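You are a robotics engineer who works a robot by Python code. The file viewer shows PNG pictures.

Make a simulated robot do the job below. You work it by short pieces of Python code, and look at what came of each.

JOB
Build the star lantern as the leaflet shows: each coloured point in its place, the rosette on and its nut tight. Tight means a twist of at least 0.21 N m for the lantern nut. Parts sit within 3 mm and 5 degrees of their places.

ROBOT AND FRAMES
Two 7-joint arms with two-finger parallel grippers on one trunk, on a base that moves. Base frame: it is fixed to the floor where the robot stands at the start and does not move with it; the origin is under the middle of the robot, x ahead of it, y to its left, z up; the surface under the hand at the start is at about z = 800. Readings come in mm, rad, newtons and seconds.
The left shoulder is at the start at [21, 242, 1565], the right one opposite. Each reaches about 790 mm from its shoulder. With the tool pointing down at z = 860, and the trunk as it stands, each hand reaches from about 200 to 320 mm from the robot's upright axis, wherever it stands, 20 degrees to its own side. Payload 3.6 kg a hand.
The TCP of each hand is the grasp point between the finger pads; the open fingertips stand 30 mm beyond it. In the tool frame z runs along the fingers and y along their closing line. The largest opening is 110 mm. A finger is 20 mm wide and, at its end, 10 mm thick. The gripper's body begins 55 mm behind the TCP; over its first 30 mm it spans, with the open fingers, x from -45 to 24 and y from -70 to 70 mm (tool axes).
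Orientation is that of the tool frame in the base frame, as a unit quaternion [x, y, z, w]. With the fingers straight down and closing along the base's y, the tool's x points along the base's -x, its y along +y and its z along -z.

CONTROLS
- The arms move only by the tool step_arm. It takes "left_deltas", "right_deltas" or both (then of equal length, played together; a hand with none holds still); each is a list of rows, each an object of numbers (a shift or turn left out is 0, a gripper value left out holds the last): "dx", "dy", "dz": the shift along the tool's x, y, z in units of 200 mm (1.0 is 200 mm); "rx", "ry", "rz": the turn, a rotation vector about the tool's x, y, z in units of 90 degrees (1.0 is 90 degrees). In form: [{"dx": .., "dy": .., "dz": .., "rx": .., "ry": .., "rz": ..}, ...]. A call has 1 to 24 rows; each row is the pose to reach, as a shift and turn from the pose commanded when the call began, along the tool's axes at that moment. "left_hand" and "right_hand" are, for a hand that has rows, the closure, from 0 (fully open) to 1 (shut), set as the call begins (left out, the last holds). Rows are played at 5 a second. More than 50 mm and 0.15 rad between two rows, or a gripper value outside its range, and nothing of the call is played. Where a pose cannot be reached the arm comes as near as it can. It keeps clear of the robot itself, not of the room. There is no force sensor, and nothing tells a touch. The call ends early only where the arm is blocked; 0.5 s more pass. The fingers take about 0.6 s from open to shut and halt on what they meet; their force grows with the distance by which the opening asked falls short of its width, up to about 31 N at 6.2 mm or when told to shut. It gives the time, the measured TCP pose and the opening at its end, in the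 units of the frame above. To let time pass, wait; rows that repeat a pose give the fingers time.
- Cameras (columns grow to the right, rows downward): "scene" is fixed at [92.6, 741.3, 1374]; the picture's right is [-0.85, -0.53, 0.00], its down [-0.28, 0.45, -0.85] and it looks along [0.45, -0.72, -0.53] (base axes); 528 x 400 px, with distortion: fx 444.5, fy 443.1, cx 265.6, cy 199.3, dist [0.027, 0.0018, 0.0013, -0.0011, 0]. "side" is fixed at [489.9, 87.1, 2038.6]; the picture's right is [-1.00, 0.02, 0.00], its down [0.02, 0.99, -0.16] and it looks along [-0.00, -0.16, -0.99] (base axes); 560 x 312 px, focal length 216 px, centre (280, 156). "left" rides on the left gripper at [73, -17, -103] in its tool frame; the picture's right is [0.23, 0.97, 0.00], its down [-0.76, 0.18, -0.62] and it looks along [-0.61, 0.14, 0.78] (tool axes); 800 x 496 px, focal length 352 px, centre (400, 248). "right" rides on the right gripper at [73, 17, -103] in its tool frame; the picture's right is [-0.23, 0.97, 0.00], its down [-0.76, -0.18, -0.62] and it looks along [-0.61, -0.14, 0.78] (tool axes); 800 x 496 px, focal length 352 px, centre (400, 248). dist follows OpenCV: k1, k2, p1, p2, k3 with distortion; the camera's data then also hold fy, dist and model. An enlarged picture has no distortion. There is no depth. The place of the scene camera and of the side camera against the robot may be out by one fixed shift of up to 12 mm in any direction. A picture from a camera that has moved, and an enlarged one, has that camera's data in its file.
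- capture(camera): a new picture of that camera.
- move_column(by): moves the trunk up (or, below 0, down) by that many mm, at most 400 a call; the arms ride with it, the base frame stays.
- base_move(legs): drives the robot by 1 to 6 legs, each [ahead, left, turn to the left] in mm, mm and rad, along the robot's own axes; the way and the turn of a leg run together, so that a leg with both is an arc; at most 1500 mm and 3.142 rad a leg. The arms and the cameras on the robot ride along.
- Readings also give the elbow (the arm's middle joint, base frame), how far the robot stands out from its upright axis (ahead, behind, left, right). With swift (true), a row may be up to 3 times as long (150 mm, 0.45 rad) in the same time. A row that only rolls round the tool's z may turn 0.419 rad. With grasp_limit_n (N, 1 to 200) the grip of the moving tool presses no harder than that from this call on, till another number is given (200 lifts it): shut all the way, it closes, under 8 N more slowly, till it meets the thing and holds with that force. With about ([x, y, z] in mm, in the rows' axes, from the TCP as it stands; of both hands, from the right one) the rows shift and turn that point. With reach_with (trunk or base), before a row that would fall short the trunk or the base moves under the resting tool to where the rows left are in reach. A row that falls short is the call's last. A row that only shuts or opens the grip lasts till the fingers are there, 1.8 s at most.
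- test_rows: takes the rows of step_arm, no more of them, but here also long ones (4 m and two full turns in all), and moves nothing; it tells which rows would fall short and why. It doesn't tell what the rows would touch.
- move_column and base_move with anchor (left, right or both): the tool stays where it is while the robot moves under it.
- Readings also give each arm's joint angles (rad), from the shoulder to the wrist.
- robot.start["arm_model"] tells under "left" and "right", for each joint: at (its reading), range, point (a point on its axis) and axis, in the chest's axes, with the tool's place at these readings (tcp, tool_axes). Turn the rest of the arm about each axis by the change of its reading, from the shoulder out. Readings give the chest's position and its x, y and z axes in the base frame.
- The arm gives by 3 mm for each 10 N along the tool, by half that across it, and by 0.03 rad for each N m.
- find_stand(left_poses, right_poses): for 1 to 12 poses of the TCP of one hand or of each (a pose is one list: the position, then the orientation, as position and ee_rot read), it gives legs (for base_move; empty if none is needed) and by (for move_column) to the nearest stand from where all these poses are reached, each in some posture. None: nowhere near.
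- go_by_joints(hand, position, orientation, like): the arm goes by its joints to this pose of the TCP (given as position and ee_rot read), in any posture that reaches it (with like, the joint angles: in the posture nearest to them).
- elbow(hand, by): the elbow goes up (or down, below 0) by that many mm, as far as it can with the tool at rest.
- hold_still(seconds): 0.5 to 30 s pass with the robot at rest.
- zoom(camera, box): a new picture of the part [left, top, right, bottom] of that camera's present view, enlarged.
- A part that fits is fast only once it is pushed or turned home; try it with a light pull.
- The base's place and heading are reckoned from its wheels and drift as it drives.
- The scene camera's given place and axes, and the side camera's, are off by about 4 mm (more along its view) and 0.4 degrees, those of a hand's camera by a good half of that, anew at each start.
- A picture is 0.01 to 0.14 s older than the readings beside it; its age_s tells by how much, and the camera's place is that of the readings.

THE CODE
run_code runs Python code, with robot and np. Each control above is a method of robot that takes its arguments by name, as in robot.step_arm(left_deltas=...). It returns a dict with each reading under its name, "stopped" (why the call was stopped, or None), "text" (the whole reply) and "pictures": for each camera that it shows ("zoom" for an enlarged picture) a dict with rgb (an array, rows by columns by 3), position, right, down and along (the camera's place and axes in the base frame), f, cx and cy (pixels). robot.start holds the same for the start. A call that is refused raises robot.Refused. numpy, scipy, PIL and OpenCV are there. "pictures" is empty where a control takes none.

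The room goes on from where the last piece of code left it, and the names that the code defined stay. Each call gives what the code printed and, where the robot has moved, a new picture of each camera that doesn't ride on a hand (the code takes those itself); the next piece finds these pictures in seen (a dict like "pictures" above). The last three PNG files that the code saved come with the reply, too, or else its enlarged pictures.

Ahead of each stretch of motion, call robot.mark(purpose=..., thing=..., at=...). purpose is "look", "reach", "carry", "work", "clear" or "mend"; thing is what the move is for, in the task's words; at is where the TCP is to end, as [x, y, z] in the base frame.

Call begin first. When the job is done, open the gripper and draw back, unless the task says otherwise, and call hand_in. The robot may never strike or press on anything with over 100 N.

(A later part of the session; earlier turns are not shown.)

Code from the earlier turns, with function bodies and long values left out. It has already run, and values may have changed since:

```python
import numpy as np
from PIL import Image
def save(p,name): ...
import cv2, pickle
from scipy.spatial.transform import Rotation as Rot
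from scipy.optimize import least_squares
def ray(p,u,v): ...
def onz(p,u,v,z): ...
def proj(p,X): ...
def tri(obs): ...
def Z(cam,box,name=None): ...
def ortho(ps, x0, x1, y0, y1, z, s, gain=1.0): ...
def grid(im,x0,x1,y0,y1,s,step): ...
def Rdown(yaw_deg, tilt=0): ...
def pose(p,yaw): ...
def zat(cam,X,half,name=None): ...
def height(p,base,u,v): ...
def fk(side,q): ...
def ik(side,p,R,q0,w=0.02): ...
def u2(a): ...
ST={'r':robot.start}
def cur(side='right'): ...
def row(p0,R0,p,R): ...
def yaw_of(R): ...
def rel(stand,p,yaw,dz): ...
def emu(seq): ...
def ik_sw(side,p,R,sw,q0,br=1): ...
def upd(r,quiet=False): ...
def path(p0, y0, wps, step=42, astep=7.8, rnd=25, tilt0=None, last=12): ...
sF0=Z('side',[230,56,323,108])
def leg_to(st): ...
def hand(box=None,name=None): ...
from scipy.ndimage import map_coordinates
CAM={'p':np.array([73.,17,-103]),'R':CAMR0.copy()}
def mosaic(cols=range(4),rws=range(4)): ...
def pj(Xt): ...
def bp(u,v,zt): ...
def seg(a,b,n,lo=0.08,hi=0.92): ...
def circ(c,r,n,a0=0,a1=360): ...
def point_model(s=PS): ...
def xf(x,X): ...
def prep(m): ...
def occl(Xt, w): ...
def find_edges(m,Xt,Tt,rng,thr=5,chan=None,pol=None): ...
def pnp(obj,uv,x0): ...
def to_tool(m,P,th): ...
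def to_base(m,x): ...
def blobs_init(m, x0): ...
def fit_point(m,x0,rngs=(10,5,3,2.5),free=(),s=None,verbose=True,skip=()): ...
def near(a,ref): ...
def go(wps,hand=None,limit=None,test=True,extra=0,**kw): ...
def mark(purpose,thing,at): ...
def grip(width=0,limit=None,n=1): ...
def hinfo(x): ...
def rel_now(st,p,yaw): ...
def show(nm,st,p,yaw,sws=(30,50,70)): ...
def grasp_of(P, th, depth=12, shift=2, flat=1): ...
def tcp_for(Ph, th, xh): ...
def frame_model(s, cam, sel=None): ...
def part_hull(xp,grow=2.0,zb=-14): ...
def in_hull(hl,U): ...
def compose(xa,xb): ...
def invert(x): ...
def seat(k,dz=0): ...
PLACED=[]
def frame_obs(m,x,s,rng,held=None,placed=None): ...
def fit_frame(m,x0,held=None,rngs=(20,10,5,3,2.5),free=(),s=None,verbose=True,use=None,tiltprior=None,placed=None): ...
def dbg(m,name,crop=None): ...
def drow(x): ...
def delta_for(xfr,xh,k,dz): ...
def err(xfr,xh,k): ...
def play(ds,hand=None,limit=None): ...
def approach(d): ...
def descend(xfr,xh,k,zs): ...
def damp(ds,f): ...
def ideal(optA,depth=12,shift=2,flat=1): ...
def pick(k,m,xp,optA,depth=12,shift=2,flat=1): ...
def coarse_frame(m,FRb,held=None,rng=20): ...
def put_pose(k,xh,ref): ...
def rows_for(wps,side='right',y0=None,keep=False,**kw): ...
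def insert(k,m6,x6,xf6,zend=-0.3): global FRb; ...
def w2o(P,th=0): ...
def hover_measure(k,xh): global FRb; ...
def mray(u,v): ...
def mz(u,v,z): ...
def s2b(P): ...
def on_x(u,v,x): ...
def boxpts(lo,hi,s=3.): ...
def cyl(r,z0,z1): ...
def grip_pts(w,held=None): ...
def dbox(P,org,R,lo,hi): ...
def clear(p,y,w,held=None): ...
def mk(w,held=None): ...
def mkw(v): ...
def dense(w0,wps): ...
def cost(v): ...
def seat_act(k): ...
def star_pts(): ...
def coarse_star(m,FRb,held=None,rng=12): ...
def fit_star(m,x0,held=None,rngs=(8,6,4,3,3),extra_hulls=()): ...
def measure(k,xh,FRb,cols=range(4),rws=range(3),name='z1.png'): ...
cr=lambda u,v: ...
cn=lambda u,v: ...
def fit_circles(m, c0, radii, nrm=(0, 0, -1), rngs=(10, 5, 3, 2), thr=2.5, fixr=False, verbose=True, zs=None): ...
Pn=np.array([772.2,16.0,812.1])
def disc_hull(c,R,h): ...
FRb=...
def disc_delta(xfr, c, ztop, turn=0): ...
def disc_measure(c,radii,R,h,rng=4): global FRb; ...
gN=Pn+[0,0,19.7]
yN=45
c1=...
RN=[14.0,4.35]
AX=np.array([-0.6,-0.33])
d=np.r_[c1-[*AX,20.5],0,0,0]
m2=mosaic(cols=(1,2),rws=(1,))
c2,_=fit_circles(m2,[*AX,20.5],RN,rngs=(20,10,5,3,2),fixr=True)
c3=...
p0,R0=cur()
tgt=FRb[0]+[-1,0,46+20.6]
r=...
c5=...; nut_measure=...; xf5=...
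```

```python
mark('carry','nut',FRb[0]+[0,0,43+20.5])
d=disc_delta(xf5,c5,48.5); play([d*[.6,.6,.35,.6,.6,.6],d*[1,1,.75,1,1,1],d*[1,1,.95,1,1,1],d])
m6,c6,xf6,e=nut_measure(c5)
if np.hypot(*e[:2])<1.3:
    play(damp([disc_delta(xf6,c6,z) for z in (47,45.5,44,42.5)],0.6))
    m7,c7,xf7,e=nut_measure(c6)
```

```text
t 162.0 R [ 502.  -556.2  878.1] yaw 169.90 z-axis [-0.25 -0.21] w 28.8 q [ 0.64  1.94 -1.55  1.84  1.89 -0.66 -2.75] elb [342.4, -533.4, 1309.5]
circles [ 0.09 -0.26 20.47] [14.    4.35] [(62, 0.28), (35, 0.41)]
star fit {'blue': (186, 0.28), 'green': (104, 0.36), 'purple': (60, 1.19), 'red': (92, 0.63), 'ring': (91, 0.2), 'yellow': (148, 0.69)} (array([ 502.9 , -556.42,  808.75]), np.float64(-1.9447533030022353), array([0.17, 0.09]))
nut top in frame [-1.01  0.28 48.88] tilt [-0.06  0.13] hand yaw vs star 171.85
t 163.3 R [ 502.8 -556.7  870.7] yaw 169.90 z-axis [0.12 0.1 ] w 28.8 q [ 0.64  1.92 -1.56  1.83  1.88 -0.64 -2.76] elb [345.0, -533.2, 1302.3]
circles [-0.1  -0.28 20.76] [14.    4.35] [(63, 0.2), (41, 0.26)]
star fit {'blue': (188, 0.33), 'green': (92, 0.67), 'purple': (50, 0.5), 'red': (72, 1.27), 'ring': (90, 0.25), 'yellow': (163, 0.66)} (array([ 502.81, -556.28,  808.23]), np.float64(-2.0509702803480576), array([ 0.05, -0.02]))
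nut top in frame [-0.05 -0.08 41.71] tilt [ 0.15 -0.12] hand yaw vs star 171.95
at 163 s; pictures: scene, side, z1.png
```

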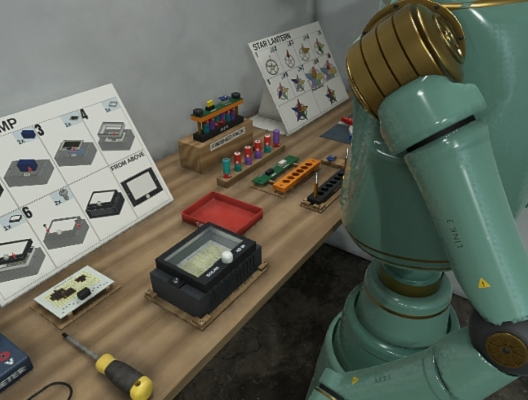

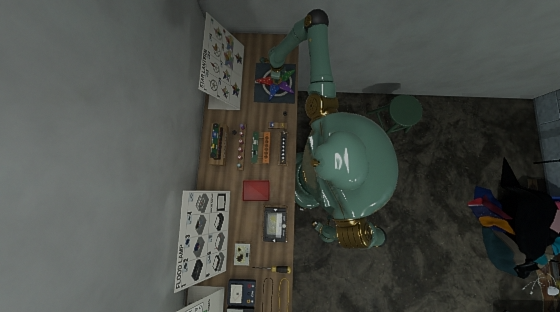

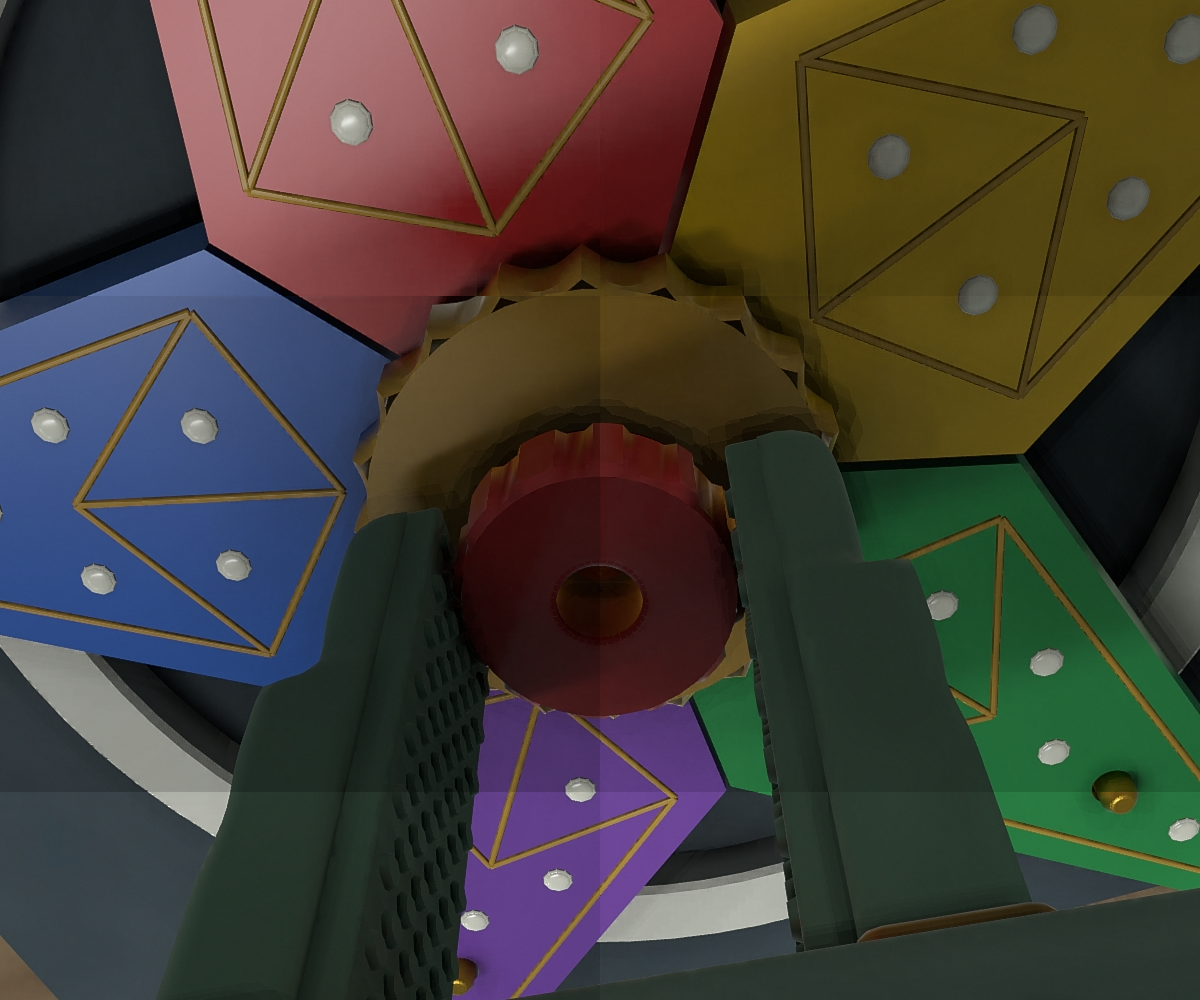

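```python
play([np.r_[0,0,z,0,0,0] for z in (1.5,3.0)])
m8,c8,xf8,e=nut_measure(c7)
```

```text
t 163.7 R [ 502.7 -556.6  870.7] yaw 169.90 z-axis [ 0.11 -0.01] w 28.8 q [ 0.64  1.92 -1.56  1.83  1.88 -0.64 -2.76] elb [344.0, -532.9, 1306.0]
circles [-0.11 -0.28 20.77] [14.    4.35] [(63, 0.21), (42, 0.24)]
star fit {'blue': (188, 0.32), 'green': (92, 0.66), 'purple': (50, 0.54), 'red': (73, 1.32), 'ring': (92, 0.23), 'yellow': (162, 0.62)} (array([ 502.71, -556.29,  808.24]), np.float64(-2.202309721386308), array([0.04, 0.09]))
nut top in frame [-0.06 -0.09 41.69] tilt [ 0.14 -0.11] hand yaw vs star 172.10
at 164 s; pictures: scene, side, z1.png
```

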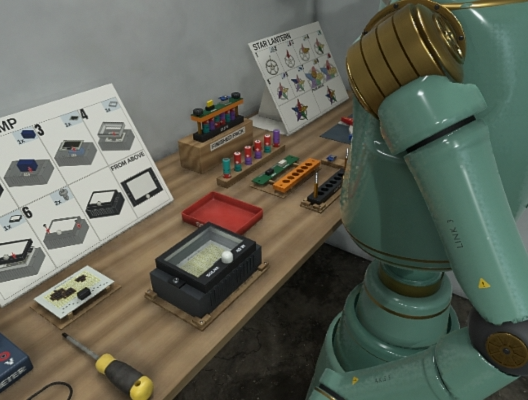

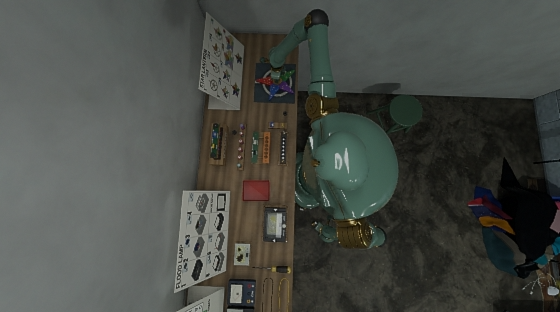

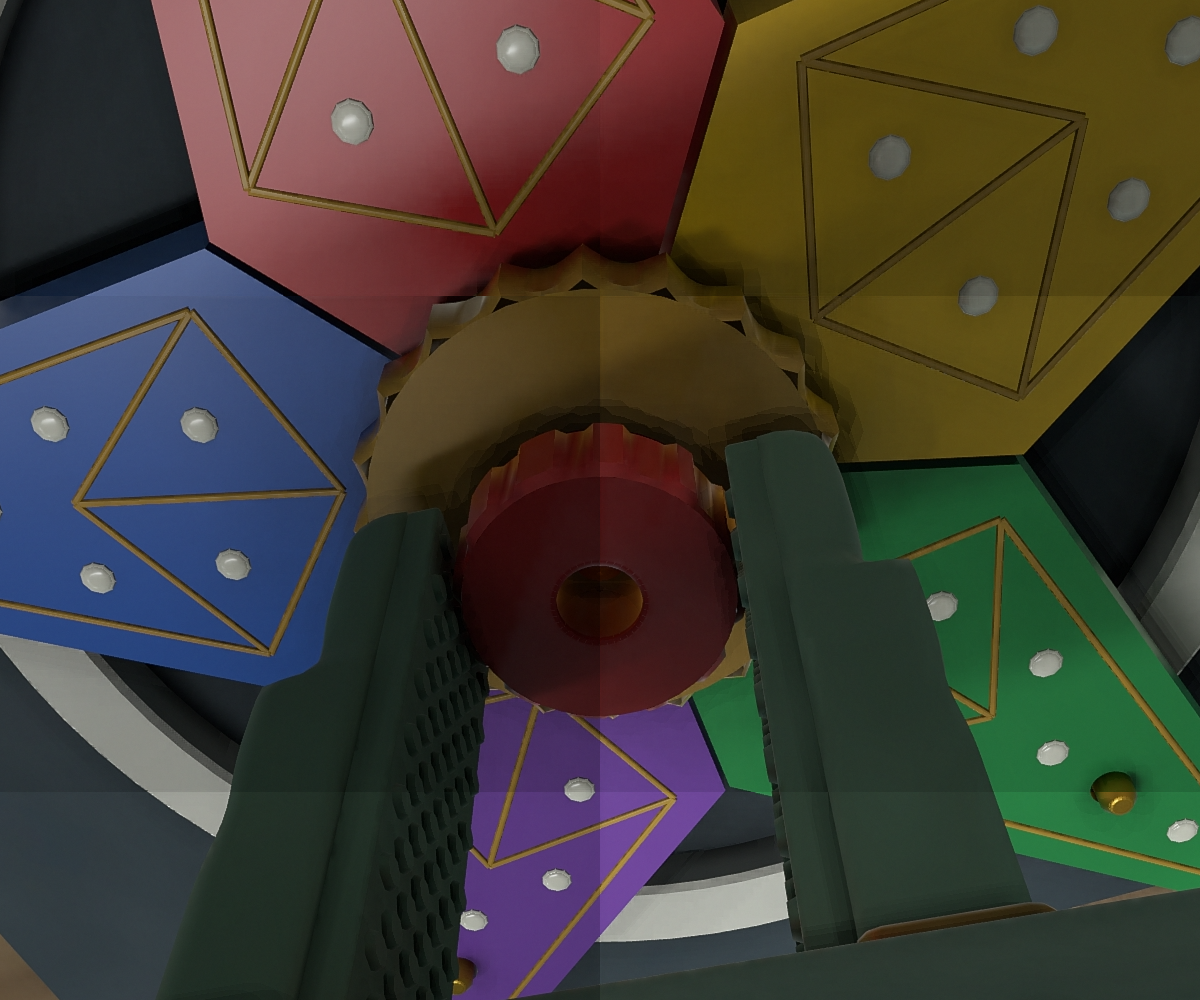

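```python
def roll_rows(deg,dz=0,step=23):
    n=1
    while True:
        i=np.arange(n); v=np.minimum(step,np.minimum(12*(i+1),12*(n-i)))
        if v.sum()>=abs(deg): break
        n+=1
    s=np.cumsum(v)/v.sum(); return [dict(rz=float(x*deg/90),dz=float(x*dz/200)) if dz else dict(rz=float(x*deg/90)) for x in s]
mark('work','nut',FRb[0]+[0,0,41+20.5])
rows=roll_rows(320); print(len(rows),robot.test_rows(right_deltas=rows)['text'])
r=upd(robot.step_arm(right_deltas=rows))
m9,c9,xf9,e=nut_measure(c8)
```

```text
15 every row is in reach
t 167.2 R [ 502.  -557.1  870. ] yaw -149.87 z-axis [-0.11 -0.03] w 28.8 q [-0.23  2.01 -1.04  1.82  2.46 -0.27  2.28] elb [430.0, -506.8, 1336.7]
circles [-0.14 -0.28 20.8 ] [14.    4.35] [(61, 0.24), (43, 0.28)]
star fit {'blue': (169, 0.38), 'green': (75, 0.79), 'purple': (130, 0.95), 'red': (67, 1.09), 'ring': (90, 0.26), 'yellow': (185, 0.6)} (array([ 501.76, -556.95,  808.67]), np.float64(-2.4495561023959205), array([0.02, 0.1 ]))
nut top in frame [-0.07 -0.06 40.53] tilt [-0.04 -0.1 ] hand yaw vs star -147.42
at 167 s; pictures: scene, side, z1.png
```

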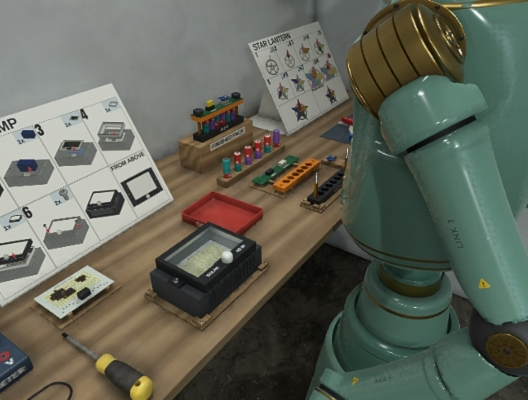

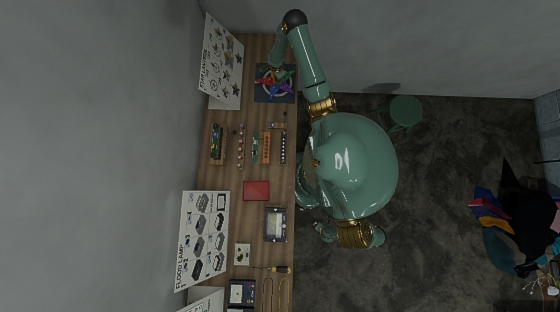

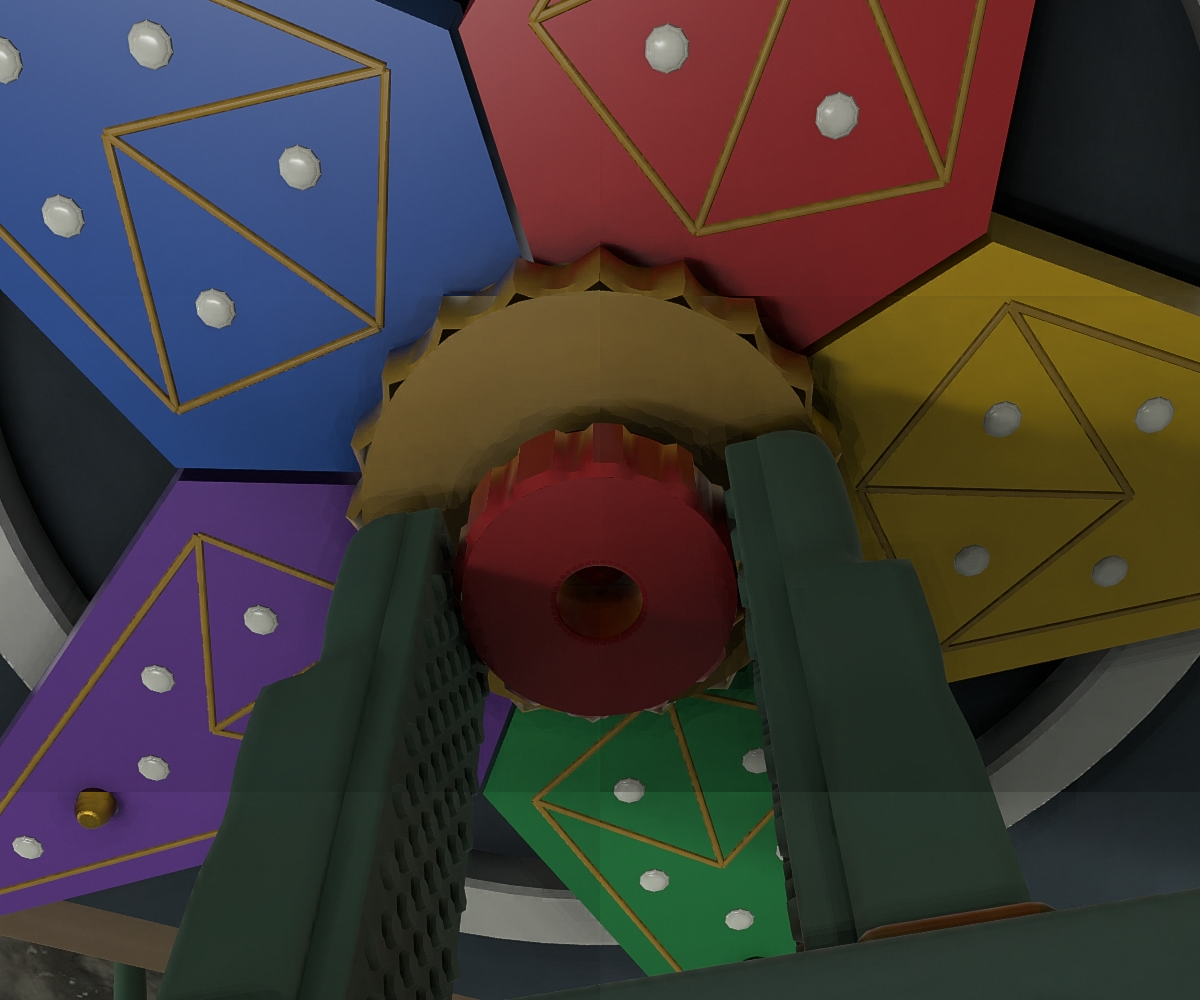

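```python
print([l for l in ST['r']['text'].split('\n') if 'allow' in l])
def frame_shift(name='z2.png'):
    s=Z('side',[230,56,323,108]); a=sF0['rgb'].astype(np.float32).mean(2); b=s['rgb'].astype(np.float32).mean(2)
    Image.fromarray(np.clip(np.stack([a,b,b],-1)[30:290,120:420]*1.8,0,255).astype(np.uint8)).resize((1200,1040),Image.BICUBIC).save(name); return s
frame_shift()
mark('work','nut',FRb[0]+[0,0,39+20.5])
rows=[dict(dx=0.)]+roll_rows(-330); t=robot.test_rows(right_deltas=rows)['text']; print(len(rows),t)
if 'every row' in t:
    r=upd(robot.step_arm(right_deltas=rows,right_hand=1-40/110)); print([l for l in r['text'].split('\n') if 'allow' in l])
    m9,c9,xf9,e=nut_measure(np.r_[c9[:2],19.5],nrngs=(25,15,8,4,2))
```

```text
["right joints allow a turn about the tool's z of: [1.047, -5.76]"]
17 every row is in reach
t 171.2 R [ 503.5 -557.2  868.1] yaw -180.00 z-axis [-0.23  0.11] w 40.0 q [ 0.79  1.92 -1.66  1.82  1.85 -0.7  -2.91] elb [333.1, -531.9, 1294.9]
["right joints allow a turn about the tool's z of: [6.283, 0.0]"]
circles [-0.82 -0.43 19.77] [14.    4.35] [(85, 0.25), (42, 0.3)]
star fit {'blue': (189, 0.35), 'green': (30, 0.99), 'purple': (53, 0.49), 'red': (59, 1.29), 'ring': (94, 0.26), 'yellow': (188, 0.54)} (array([ 502.68, -556.67,  807.93]), np.float64(-2.3947532123356634), array([0.11, 0.02]))
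nut top in frame [-0.16 -0.08 40.4 ] tilt [-0.12 -0.13] hand yaw vs star -177.60
at 171 s; pictures: scene, side, z2.png, z1.png
```

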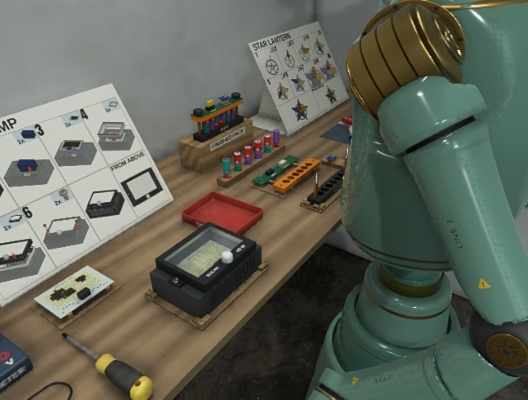

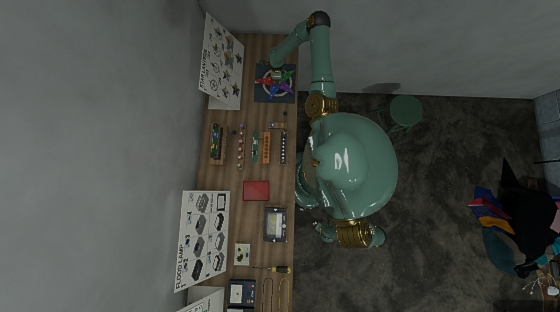

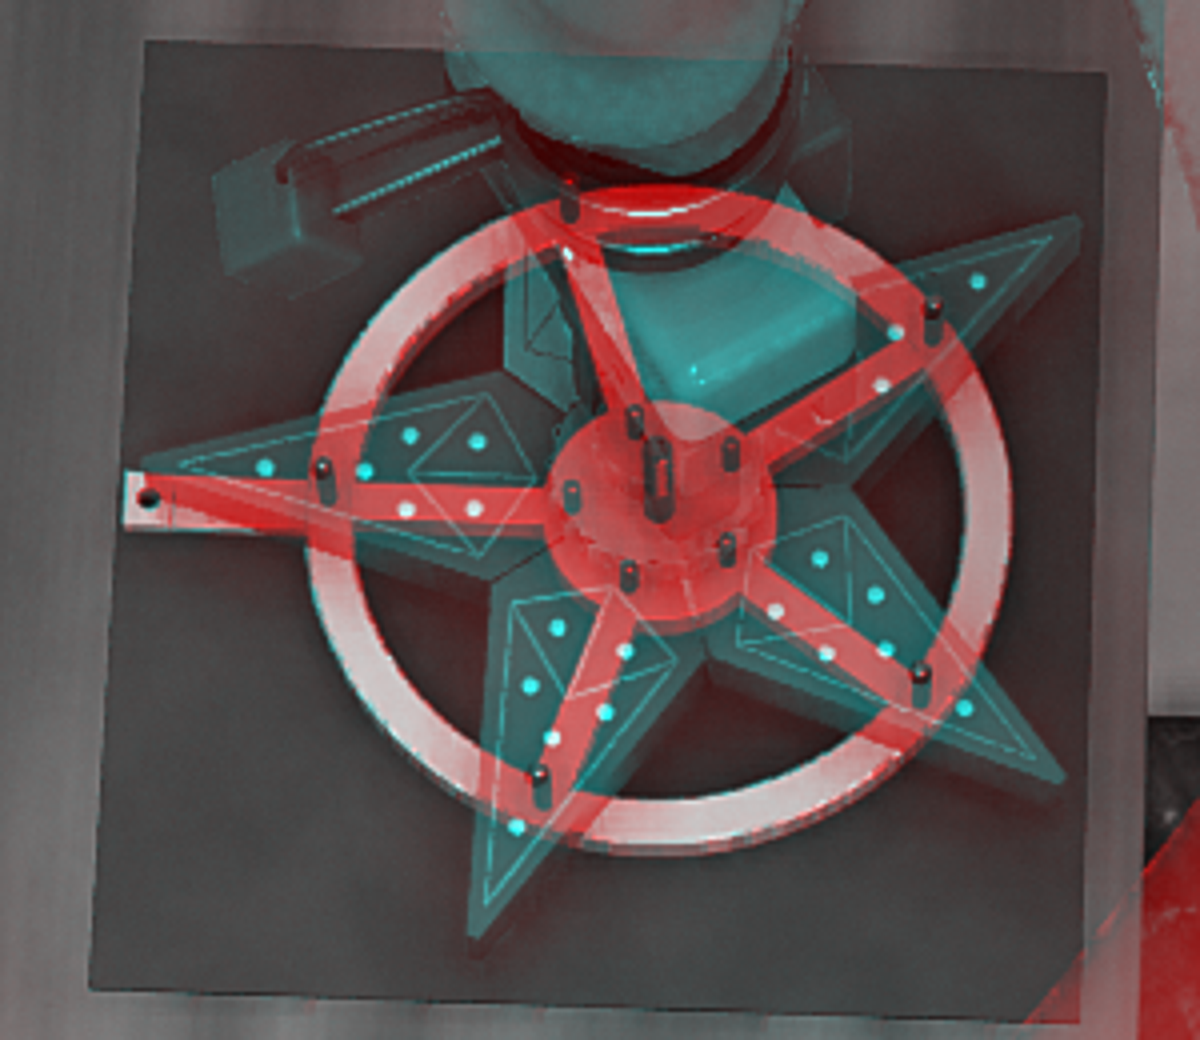

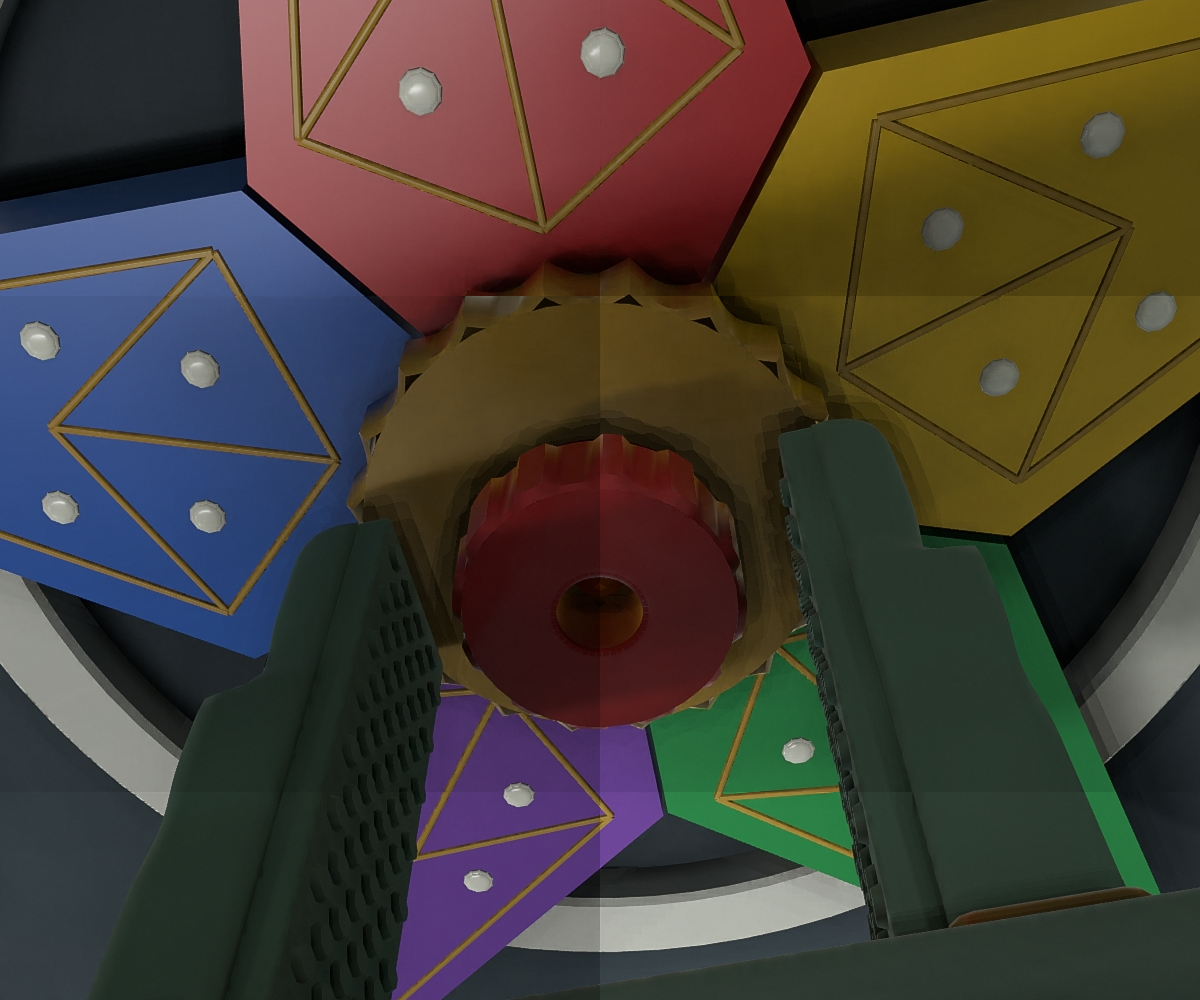

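```python
def stroke(deg,press,limit=None):
    s=np.sign(deg); rows=[dict(dx=0.),dict(rz=float(s*6/90),dz=press/200)]+[dict(rz=q['rz']+float(s*6/90),dz=press/200) for q in roll_rows(deg-s*6)]
    t=robot.test_rows(right_deltas=rows)['text']
    if 'every row' not in t: print('NOT MOVED',t); return
    a=dict(right_deltas=rows,right_hand=1.0)
    if limit: a['grasp_limit_n']=limit
    return upd(robot.step_arm(**a))
def back(deg,lift,shift=(0,0)):
    k=dict(dx=shift[0]/200,dy=shift[1]/200,dz=-lift/200)
    rows=[dict(dx=0.),dict(rz=-6/90,**k)]+[dict(rz=q['rz']-6/90,**k) for q in roll_rows(-(deg-6))]
    t=robot.test_rows(right_deltas=rows)['text']
    if 'every row' not in t: print('NOT MOVED',t); return
    return upd(robot.step_arm(right_deltas=rows,right_hand=1-40/110))
mark('work','nut',FRb[0]+[0,0,39.3+20])
r=stroke(330,2.2)
m9,c9,xf9,e=nut_measure(c9,nrngs=(20,10,5,3,2))
```

```text
t 175.5 R [ 503.6 -555.6  867.2] yaw -150.09 z-axis [0. 0.] w 29.0 q [-0.17  2.   -1.07  1.83  2.35 -0.28  2.38] elb [427.6, -507.1, 1332.3]
circles [-0.57 -0.29 19.39] [14.    4.35] [(63, 0.24), (44, 0.39)]
star fit {'blue': (172, 0.43), 'green': (64, 0.96), 'purple': (119, 0.77), 'red': (67, 1.31), 'ring': (92, 0.21), 'yellow': (184, 0.45)} (array([ 503.09, -555.68,  808.5 ]), np.float64(-2.6372252528373226), array([ 0.01, -0.05]))
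nut top in frame [-0.14  0.07 39.32] tilt [-0.01  0.04] hand yaw vs star -147.46
at 175 s; pictures: scene, side, z1.png
```

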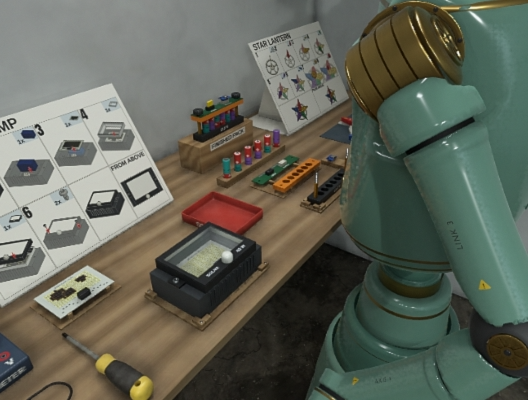

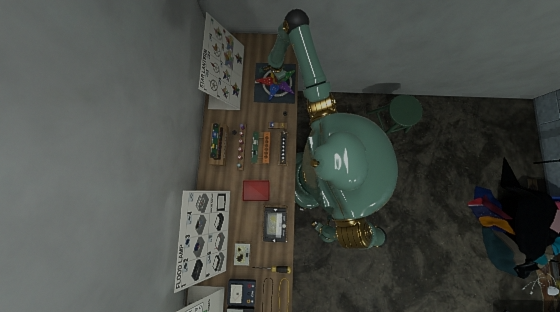

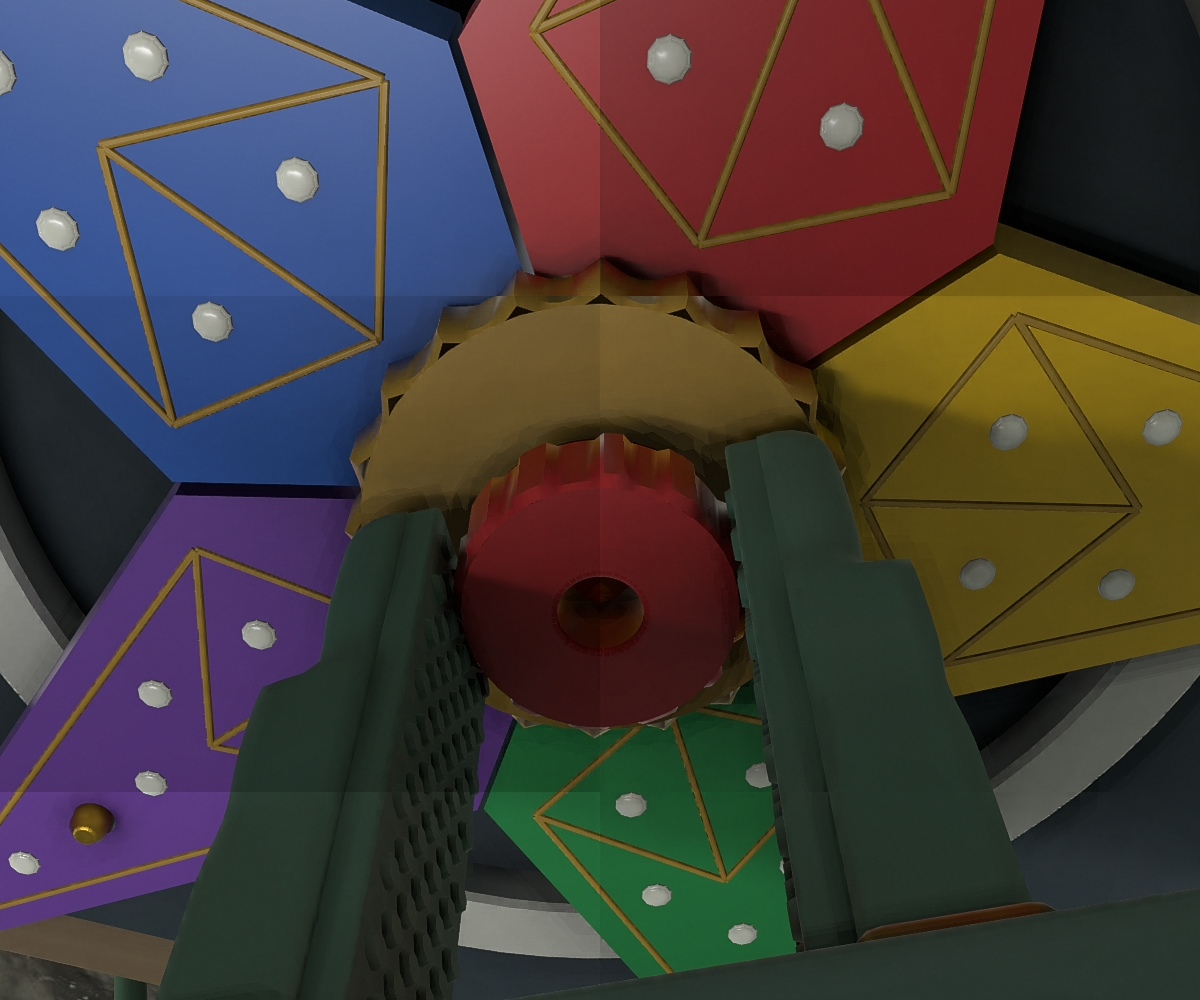

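```python
for i in range(2):
    mark('work','nut',FRb[0]+[0,0,e[2]-1.15+20])
    if not back(330,1.6 if i==0 else 1.2): break
    m9,c9,xf9,e=nut_measure(np.r_[AX,20],nrngs=(25,15,8,4,2))
    if np.hypot(*(c9[:2]-AX))>1.8: print('off axis'); break
    if not stroke(330,2.2): break
    m9,c9,xf9,e=nut_measure(c9,nrngs=(20,10,5,3,2))
    if abs(FRb[1]+2.6)>3: print('star turned'); break
frame_shift();
```

```text
t 179.7 R [ 503.3 -558.3  868.2] yaw -180.00 z-axis [0.   0.11] w 39.7 q [ 0.83  1.92 -1.68  1.83  1.85 -0.72 -2.9 ] elb [333.0, -537.0, 1291.5]
circles [-1.07 -0.59 20.  ] [14.    4.35] [(81, 0.22), (41, 0.16)]
star fit {'blue': (188, 0.37), 'green': (30, 0.91), 'purple': (49, 0.62), 'red': (57, 1.12), 'ring': (96, 0.23), 'yellow': (188, 0.39)} (array([ 502.37, -557.68,  808.89]), np.float64(-2.5148414085842017), array([-0.02, -0.08]))
nut top in frame [-0.14  0.07 39.31] tilt [-0.02 -0.03] hand yaw vs star -177.49
t 184.0 R [ 503.2 -556.9  866.4] yaw -150.20 z-axis [0.08 0.14] w 29.0 q [-0.14  1.98 -1.08  1.82  2.3  -0.3   2.43] elb [421.8, -509.2, 1328.0]
circles [-1.28 -0.26 19.82] [14.    4.35] [(59, 0.16), (43, 0.18)]
star fit {'blue': (174, 0.36), 'green': (56, 0.9), 'purple': (116, 0.81), 'red': (69, 0.93), 'ring': (92, 0.23), 'yellow': (182, 0.62)} (array([ 502.08, -557.16,  808.33]), np.float64(-2.5071527752546756), array([ 0.01, -0.02]))
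nut top in frame [-0.09 -0.08 38.25] tilt [ 0.14 -0.06] hand yaw vs star -147.70
t 188.3 R [ 504.3 -556.7  866.2] yaw -179.77 z-axis [-0.23  0.11] w 39.7 q [ 0.85  1.92 -1.7   1.83  1.85 -0.73 -2.91] elb [328.0, -539.4, 1289.3]
circles [-1.16 -0.52 20.64] [14.    4.35] [(81, 0.27), (42, 0.27)]
star fit {'blue': (189, 0.37), 'green': (30, 0.99), 'purple': (50, 0.44), 'red': (61, 1.27), 'ring': (96, 0.26), 'yellow': (187, 0.53)} (array([ 503.14, -556.16,  807.49]), np.float64(-2.361623371764913), array([0.14, 0.1 ]))
nut top in frame [-0.18 -0.06 38.07] tilt [-0.09 -0.21] hand yaw vs star -177.41
t 192.5 R [ 502.6 -555.9  865. ] yaw -150.20 z-axis [0. 0.] w 28.6 q [-0.06  1.97 -1.12  1.82  2.21 -0.33  2.52] elb [415.3, -511.4, 1329.0]
circles [-1.01 -0.27 20.2 ] [14.    4.35] [(56, 0.21), (43, 0.24)]
star fit {'blue': (172, 0.42), 'green': (55, 0.93), 'purple': (117, 0.79), 'red': (66, 1.12), 'ring': (90, 0.2), 'yellow': (184, 0.45)} (array([ 501.7 , -556.2 ,  807.76]), np.float64(-2.8261832796497), array([-0.  , -0.01]))
nut top in frame [-0.11  0.03 37.04] tilt [-0.01  0.01] hand yaw vs star -147.38
at 192 s; pictures: scene, side, z1.png, z2.png
```

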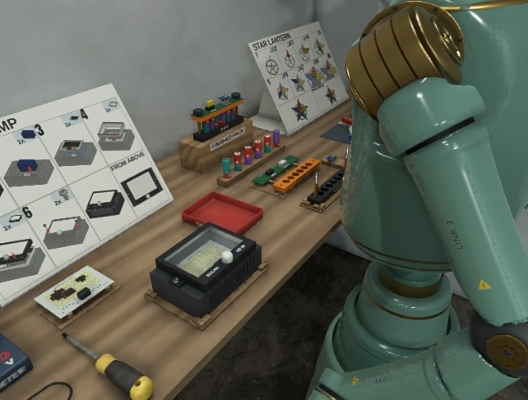

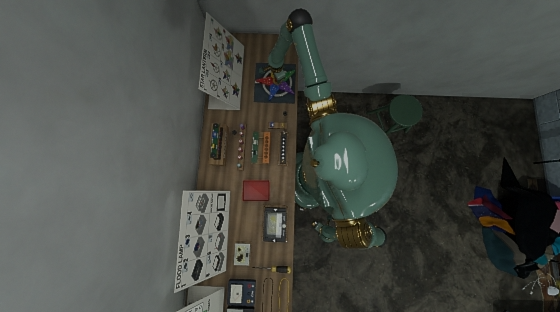

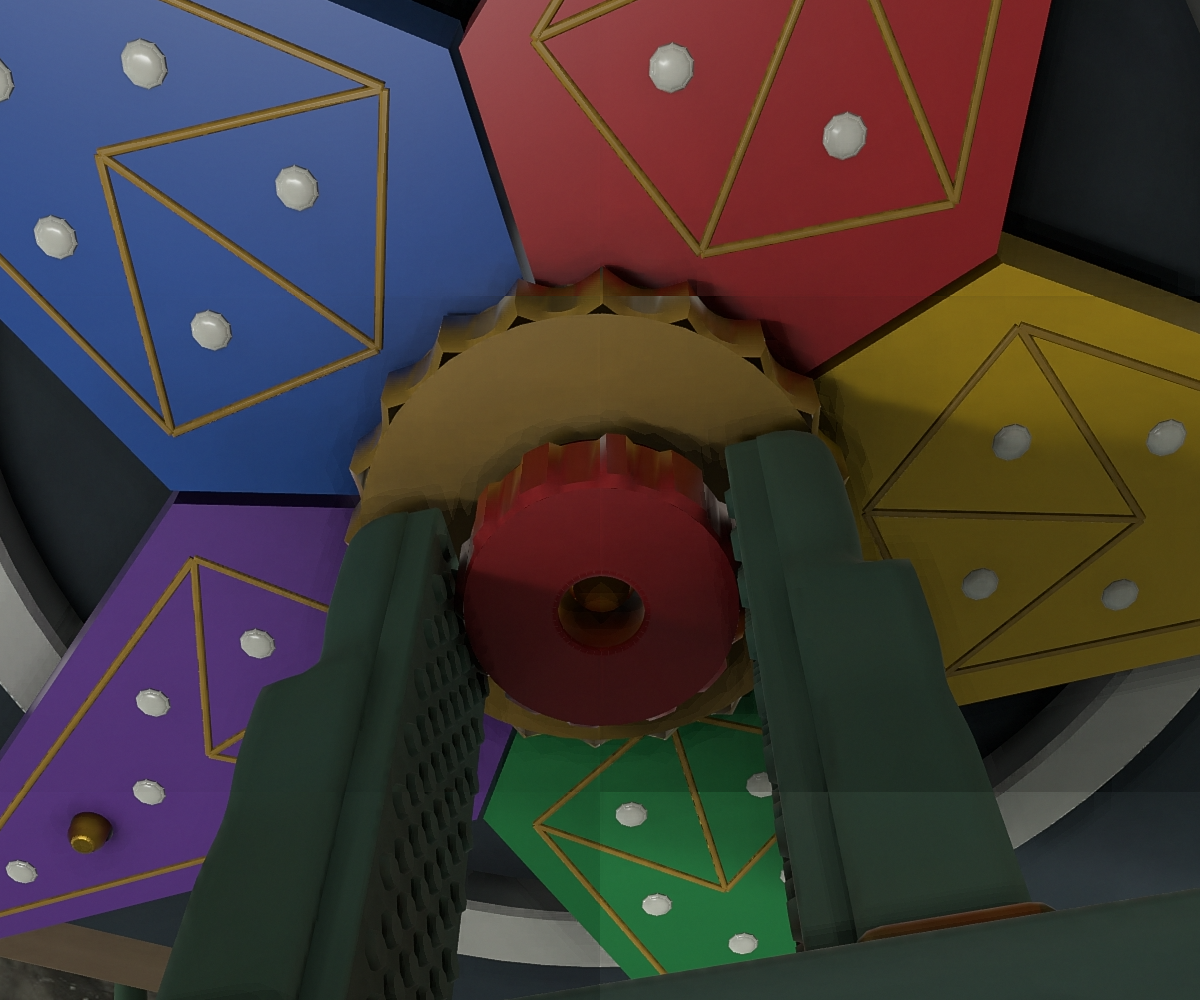

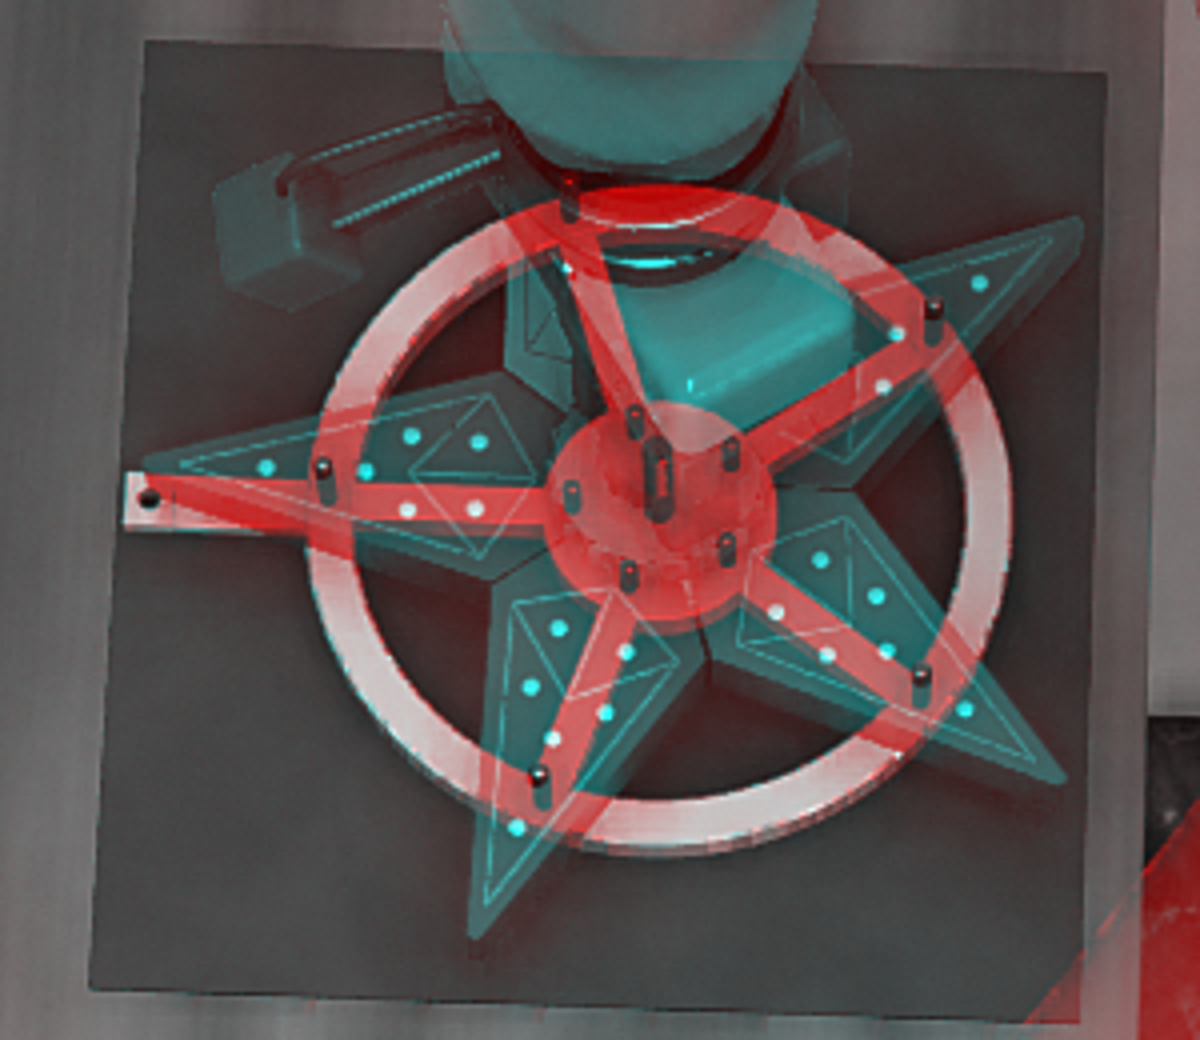

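```python
MAT=dict(v=np.array([0.,0.,0.,130.,130.]))
def mat_fit(m,xfr,rngs=(40,15,5,3)):
    v=MAT['v'].copy()
    def mod(v):
        C=np.array([(1,1),(-1,1),(-1,-1),(1,-1)])*v[3:5]; E=[seg((*C[i],-8),(*C[(i+1)%4],-8),60,.03,.97) for i in range(4)]
        R=Rot.from_euler('z',v[2],degrees=True); return R.apply(np.vstack([e[0] for e in E]))+[v[0],v[1],0],R.apply(np.vstack([e[1] for e in E]))
    for rng in rngs:
        X,Tn=mod(v); Xt=xf(xfr,X); Q,N,ok=find_edges(m,Xt,Rot.from_rotvec(xfr[3:]).apply(Tn),rng,thr=4); ok&=~occl(Xt,m['w'])&(((Xt-CAM['p'])@CAM['R'][2])>30)
        for k in PLACED: ok&=~in_hull(part_hull(compose(xfr,seat(k)),4),pj(Xt))
        v0=v.copy(); so=least_squares(lambda v:np.r_[((pj(xf(xfr,mod(v)[0]))-Q)*N).sum(1)[ok],(v-v0)[[0,1,3,4]]*0.3],v,loss='cauchy',f_scale=max(.7,rng/6)); v=so.x
    res=so.fun[:-4]; MAT['v']=v; print('mat in star frame',v,'n',ok.sum(),'med %.2f'%np.median(np.abs(res)),' hand yaw vs mat %.2f'%(m['yaw_rel']-v[2])); return v
def ribs(m,c):
    a=np.arange(-50,75,0.25); out=0
    for z in (4,6,8,10):
        U=pj(c+np.c_[14.8*np.cos(np.radians(a)),14.8*np.sin(np.radians(a)),np.full(len(a),z)]); out=out+map_coordinates(m['rgb'][...,0].astype(float),[U[:,1],U[:,0]],order=1)
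    return a,out/4
def rib_strip(m,c):
    A_,Zz=np.meshgrid(np.arange(-45,75,0.1),np.arange(-1,16,0.1)); U=pj(c+np.stack([15*np.cos(np.radians(A_)),15*np.sin(np.radians(A_)),Zz],-1)).astype(np.float32)
    s=cv2.remap(m['rgb'],U[...,0],U[...,1],cv2.INTER_CUBIC).astype(float); s=np.clip(s*200/np.percentile(s[...,0],95),0,255).astype(np.uint8); s[:12,::100]=255; return s
# mat size from the side camera
cs=[onz(sF0,*uv,800) for uv in [(156,40),(396.5,48),(390,286),(142,277.5)]]; print([round(float(np.linalg.norm(cs[i]-cs[i-1])),1) for i in range(4)],np.mean(cs,0),onz(sF0,285,157,808))
mat_fit(m9,xf9); STR=[rib_strip(m9,c9)]; Image.fromarray(np.vstack(STR)).save('z2.png')
cr_,_=fit_circles(m9,xf(xf9,np.array([0,0,22.])),[26.1],fixr=True,rngs=(5,3,2)); print('rosette top',xf(invert(xf9),cr_))
```

```text
[260.7, 250.4, 260.7, 250.4] [ 506.27 -564.82  800.  ] [ 491.97 -564.71  808.  ]
mat in star frame [  3.39  -0.26   0.31 126.1  129.72] n 71 med 0.11  hand yaw vs mat -147.69
circles [-0.5  -0.15 33.27] [26.1] [(31, 0.7)]
rosette top [ 0.39  0.2  23.97]
at 192 s; pictures: z2.png
```

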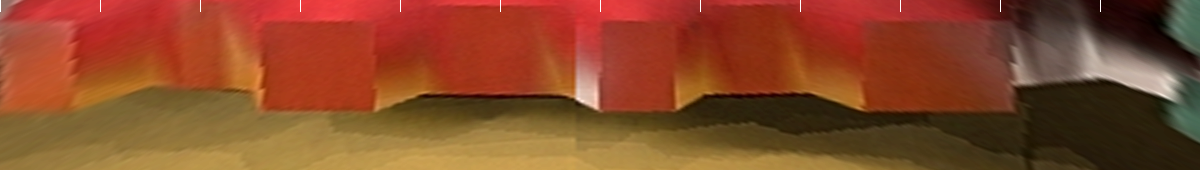

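```python
MAT['v']=np.array([13.3,-0.3,0.31,124.5,129.7])
mark('work','nut',FRb[0]+[0,0,36.2+20.3])
back(330,1.0)
m9,c9,xf9,e=nut_measure(np.r_[AX,20.3],nrngs=(25,15,8,4,2)); mat_fit(m9,xf9); STR=[rib_strip(m9,c9)]
if np.hypot(*(c9[:2]-AX))<1.8:
    stroke(250,2.4); CMDY=180-250
    m9,c9,xf9,e=nut_measure(c9,nrngs=(20,10,5,3,2)); mat_fit(m9,xf9); STR.append(rib_strip(m9,c9)); Image.fromarray(np.vstack(STR)).save('z2.png')
```

```text
t 196.9 R [ 502.9 -556.2  864.8] yaw -179.89 z-axis [ 0.   -0.11] w 39.7 q [ 0.83  1.91 -1.68  1.83  1.83 -0.71 -2.9 ] elb [335.0, -536.0, 1291.2]
circles [-1.24 -0.53 19.93] [14.    4.35] [(82, 0.22), (45, 0.23)]
star fit {'blue': (190, 0.4), 'green': (30, 0.94), 'purple': (53, 0.61), 'red': (57, 1.15), 'ring': (97, 0.24), 'yellow': (192, 0.41)} (array([ 501.79, -555.71,  807.8 ]), np.float64(-2.5869184135134793), array([-0.1 , -0.06]))
nut top in frame [-0.07  0.04 37.07] tilt [-0.1   0.17] hand yaw vs star -177.30
mat in star frame [ 13.3   -0.22   0.31 124.5  129.69] n 65 med 0.07  hand yaw vs mat -177.61
t 200.4 R [ 503.  -556.3  863.5] yaw -69.80 z-axis [-0.19  0.13] w 28.1 q [ 0.3   1.92 -1.34  1.82  1.98 -0.49  1.33] elb [376.8, -527.5, 1314.8]
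circles [-0.42 -0.27 18.95] [14.    4.35] [(55, 0.21), (44, 0.37)]
star fit {'blue': (26, 0.45), 'green': (12, 1.56), 'purple': (12, 1.6), 'red': (29, 0.51), 'ring': (36, 0.3), 'yellow': (12, 1.32)} (array([ 502.91, -556.74,  808.05]), np.float64(-0.4825570755199462), array([ 0.26, -0.08]))
nut top in frame [-0.24  0.04 36.49] tilt [0.02 0.08] hand yaw vs star -69.31
mat in star frame [ 13.78   0.03  -1.73 124.69 129.96] n 59 med 0.07  hand yaw vs mat -67.58
at 200 s; pictures: scene, side, z1.png, z2.png
```

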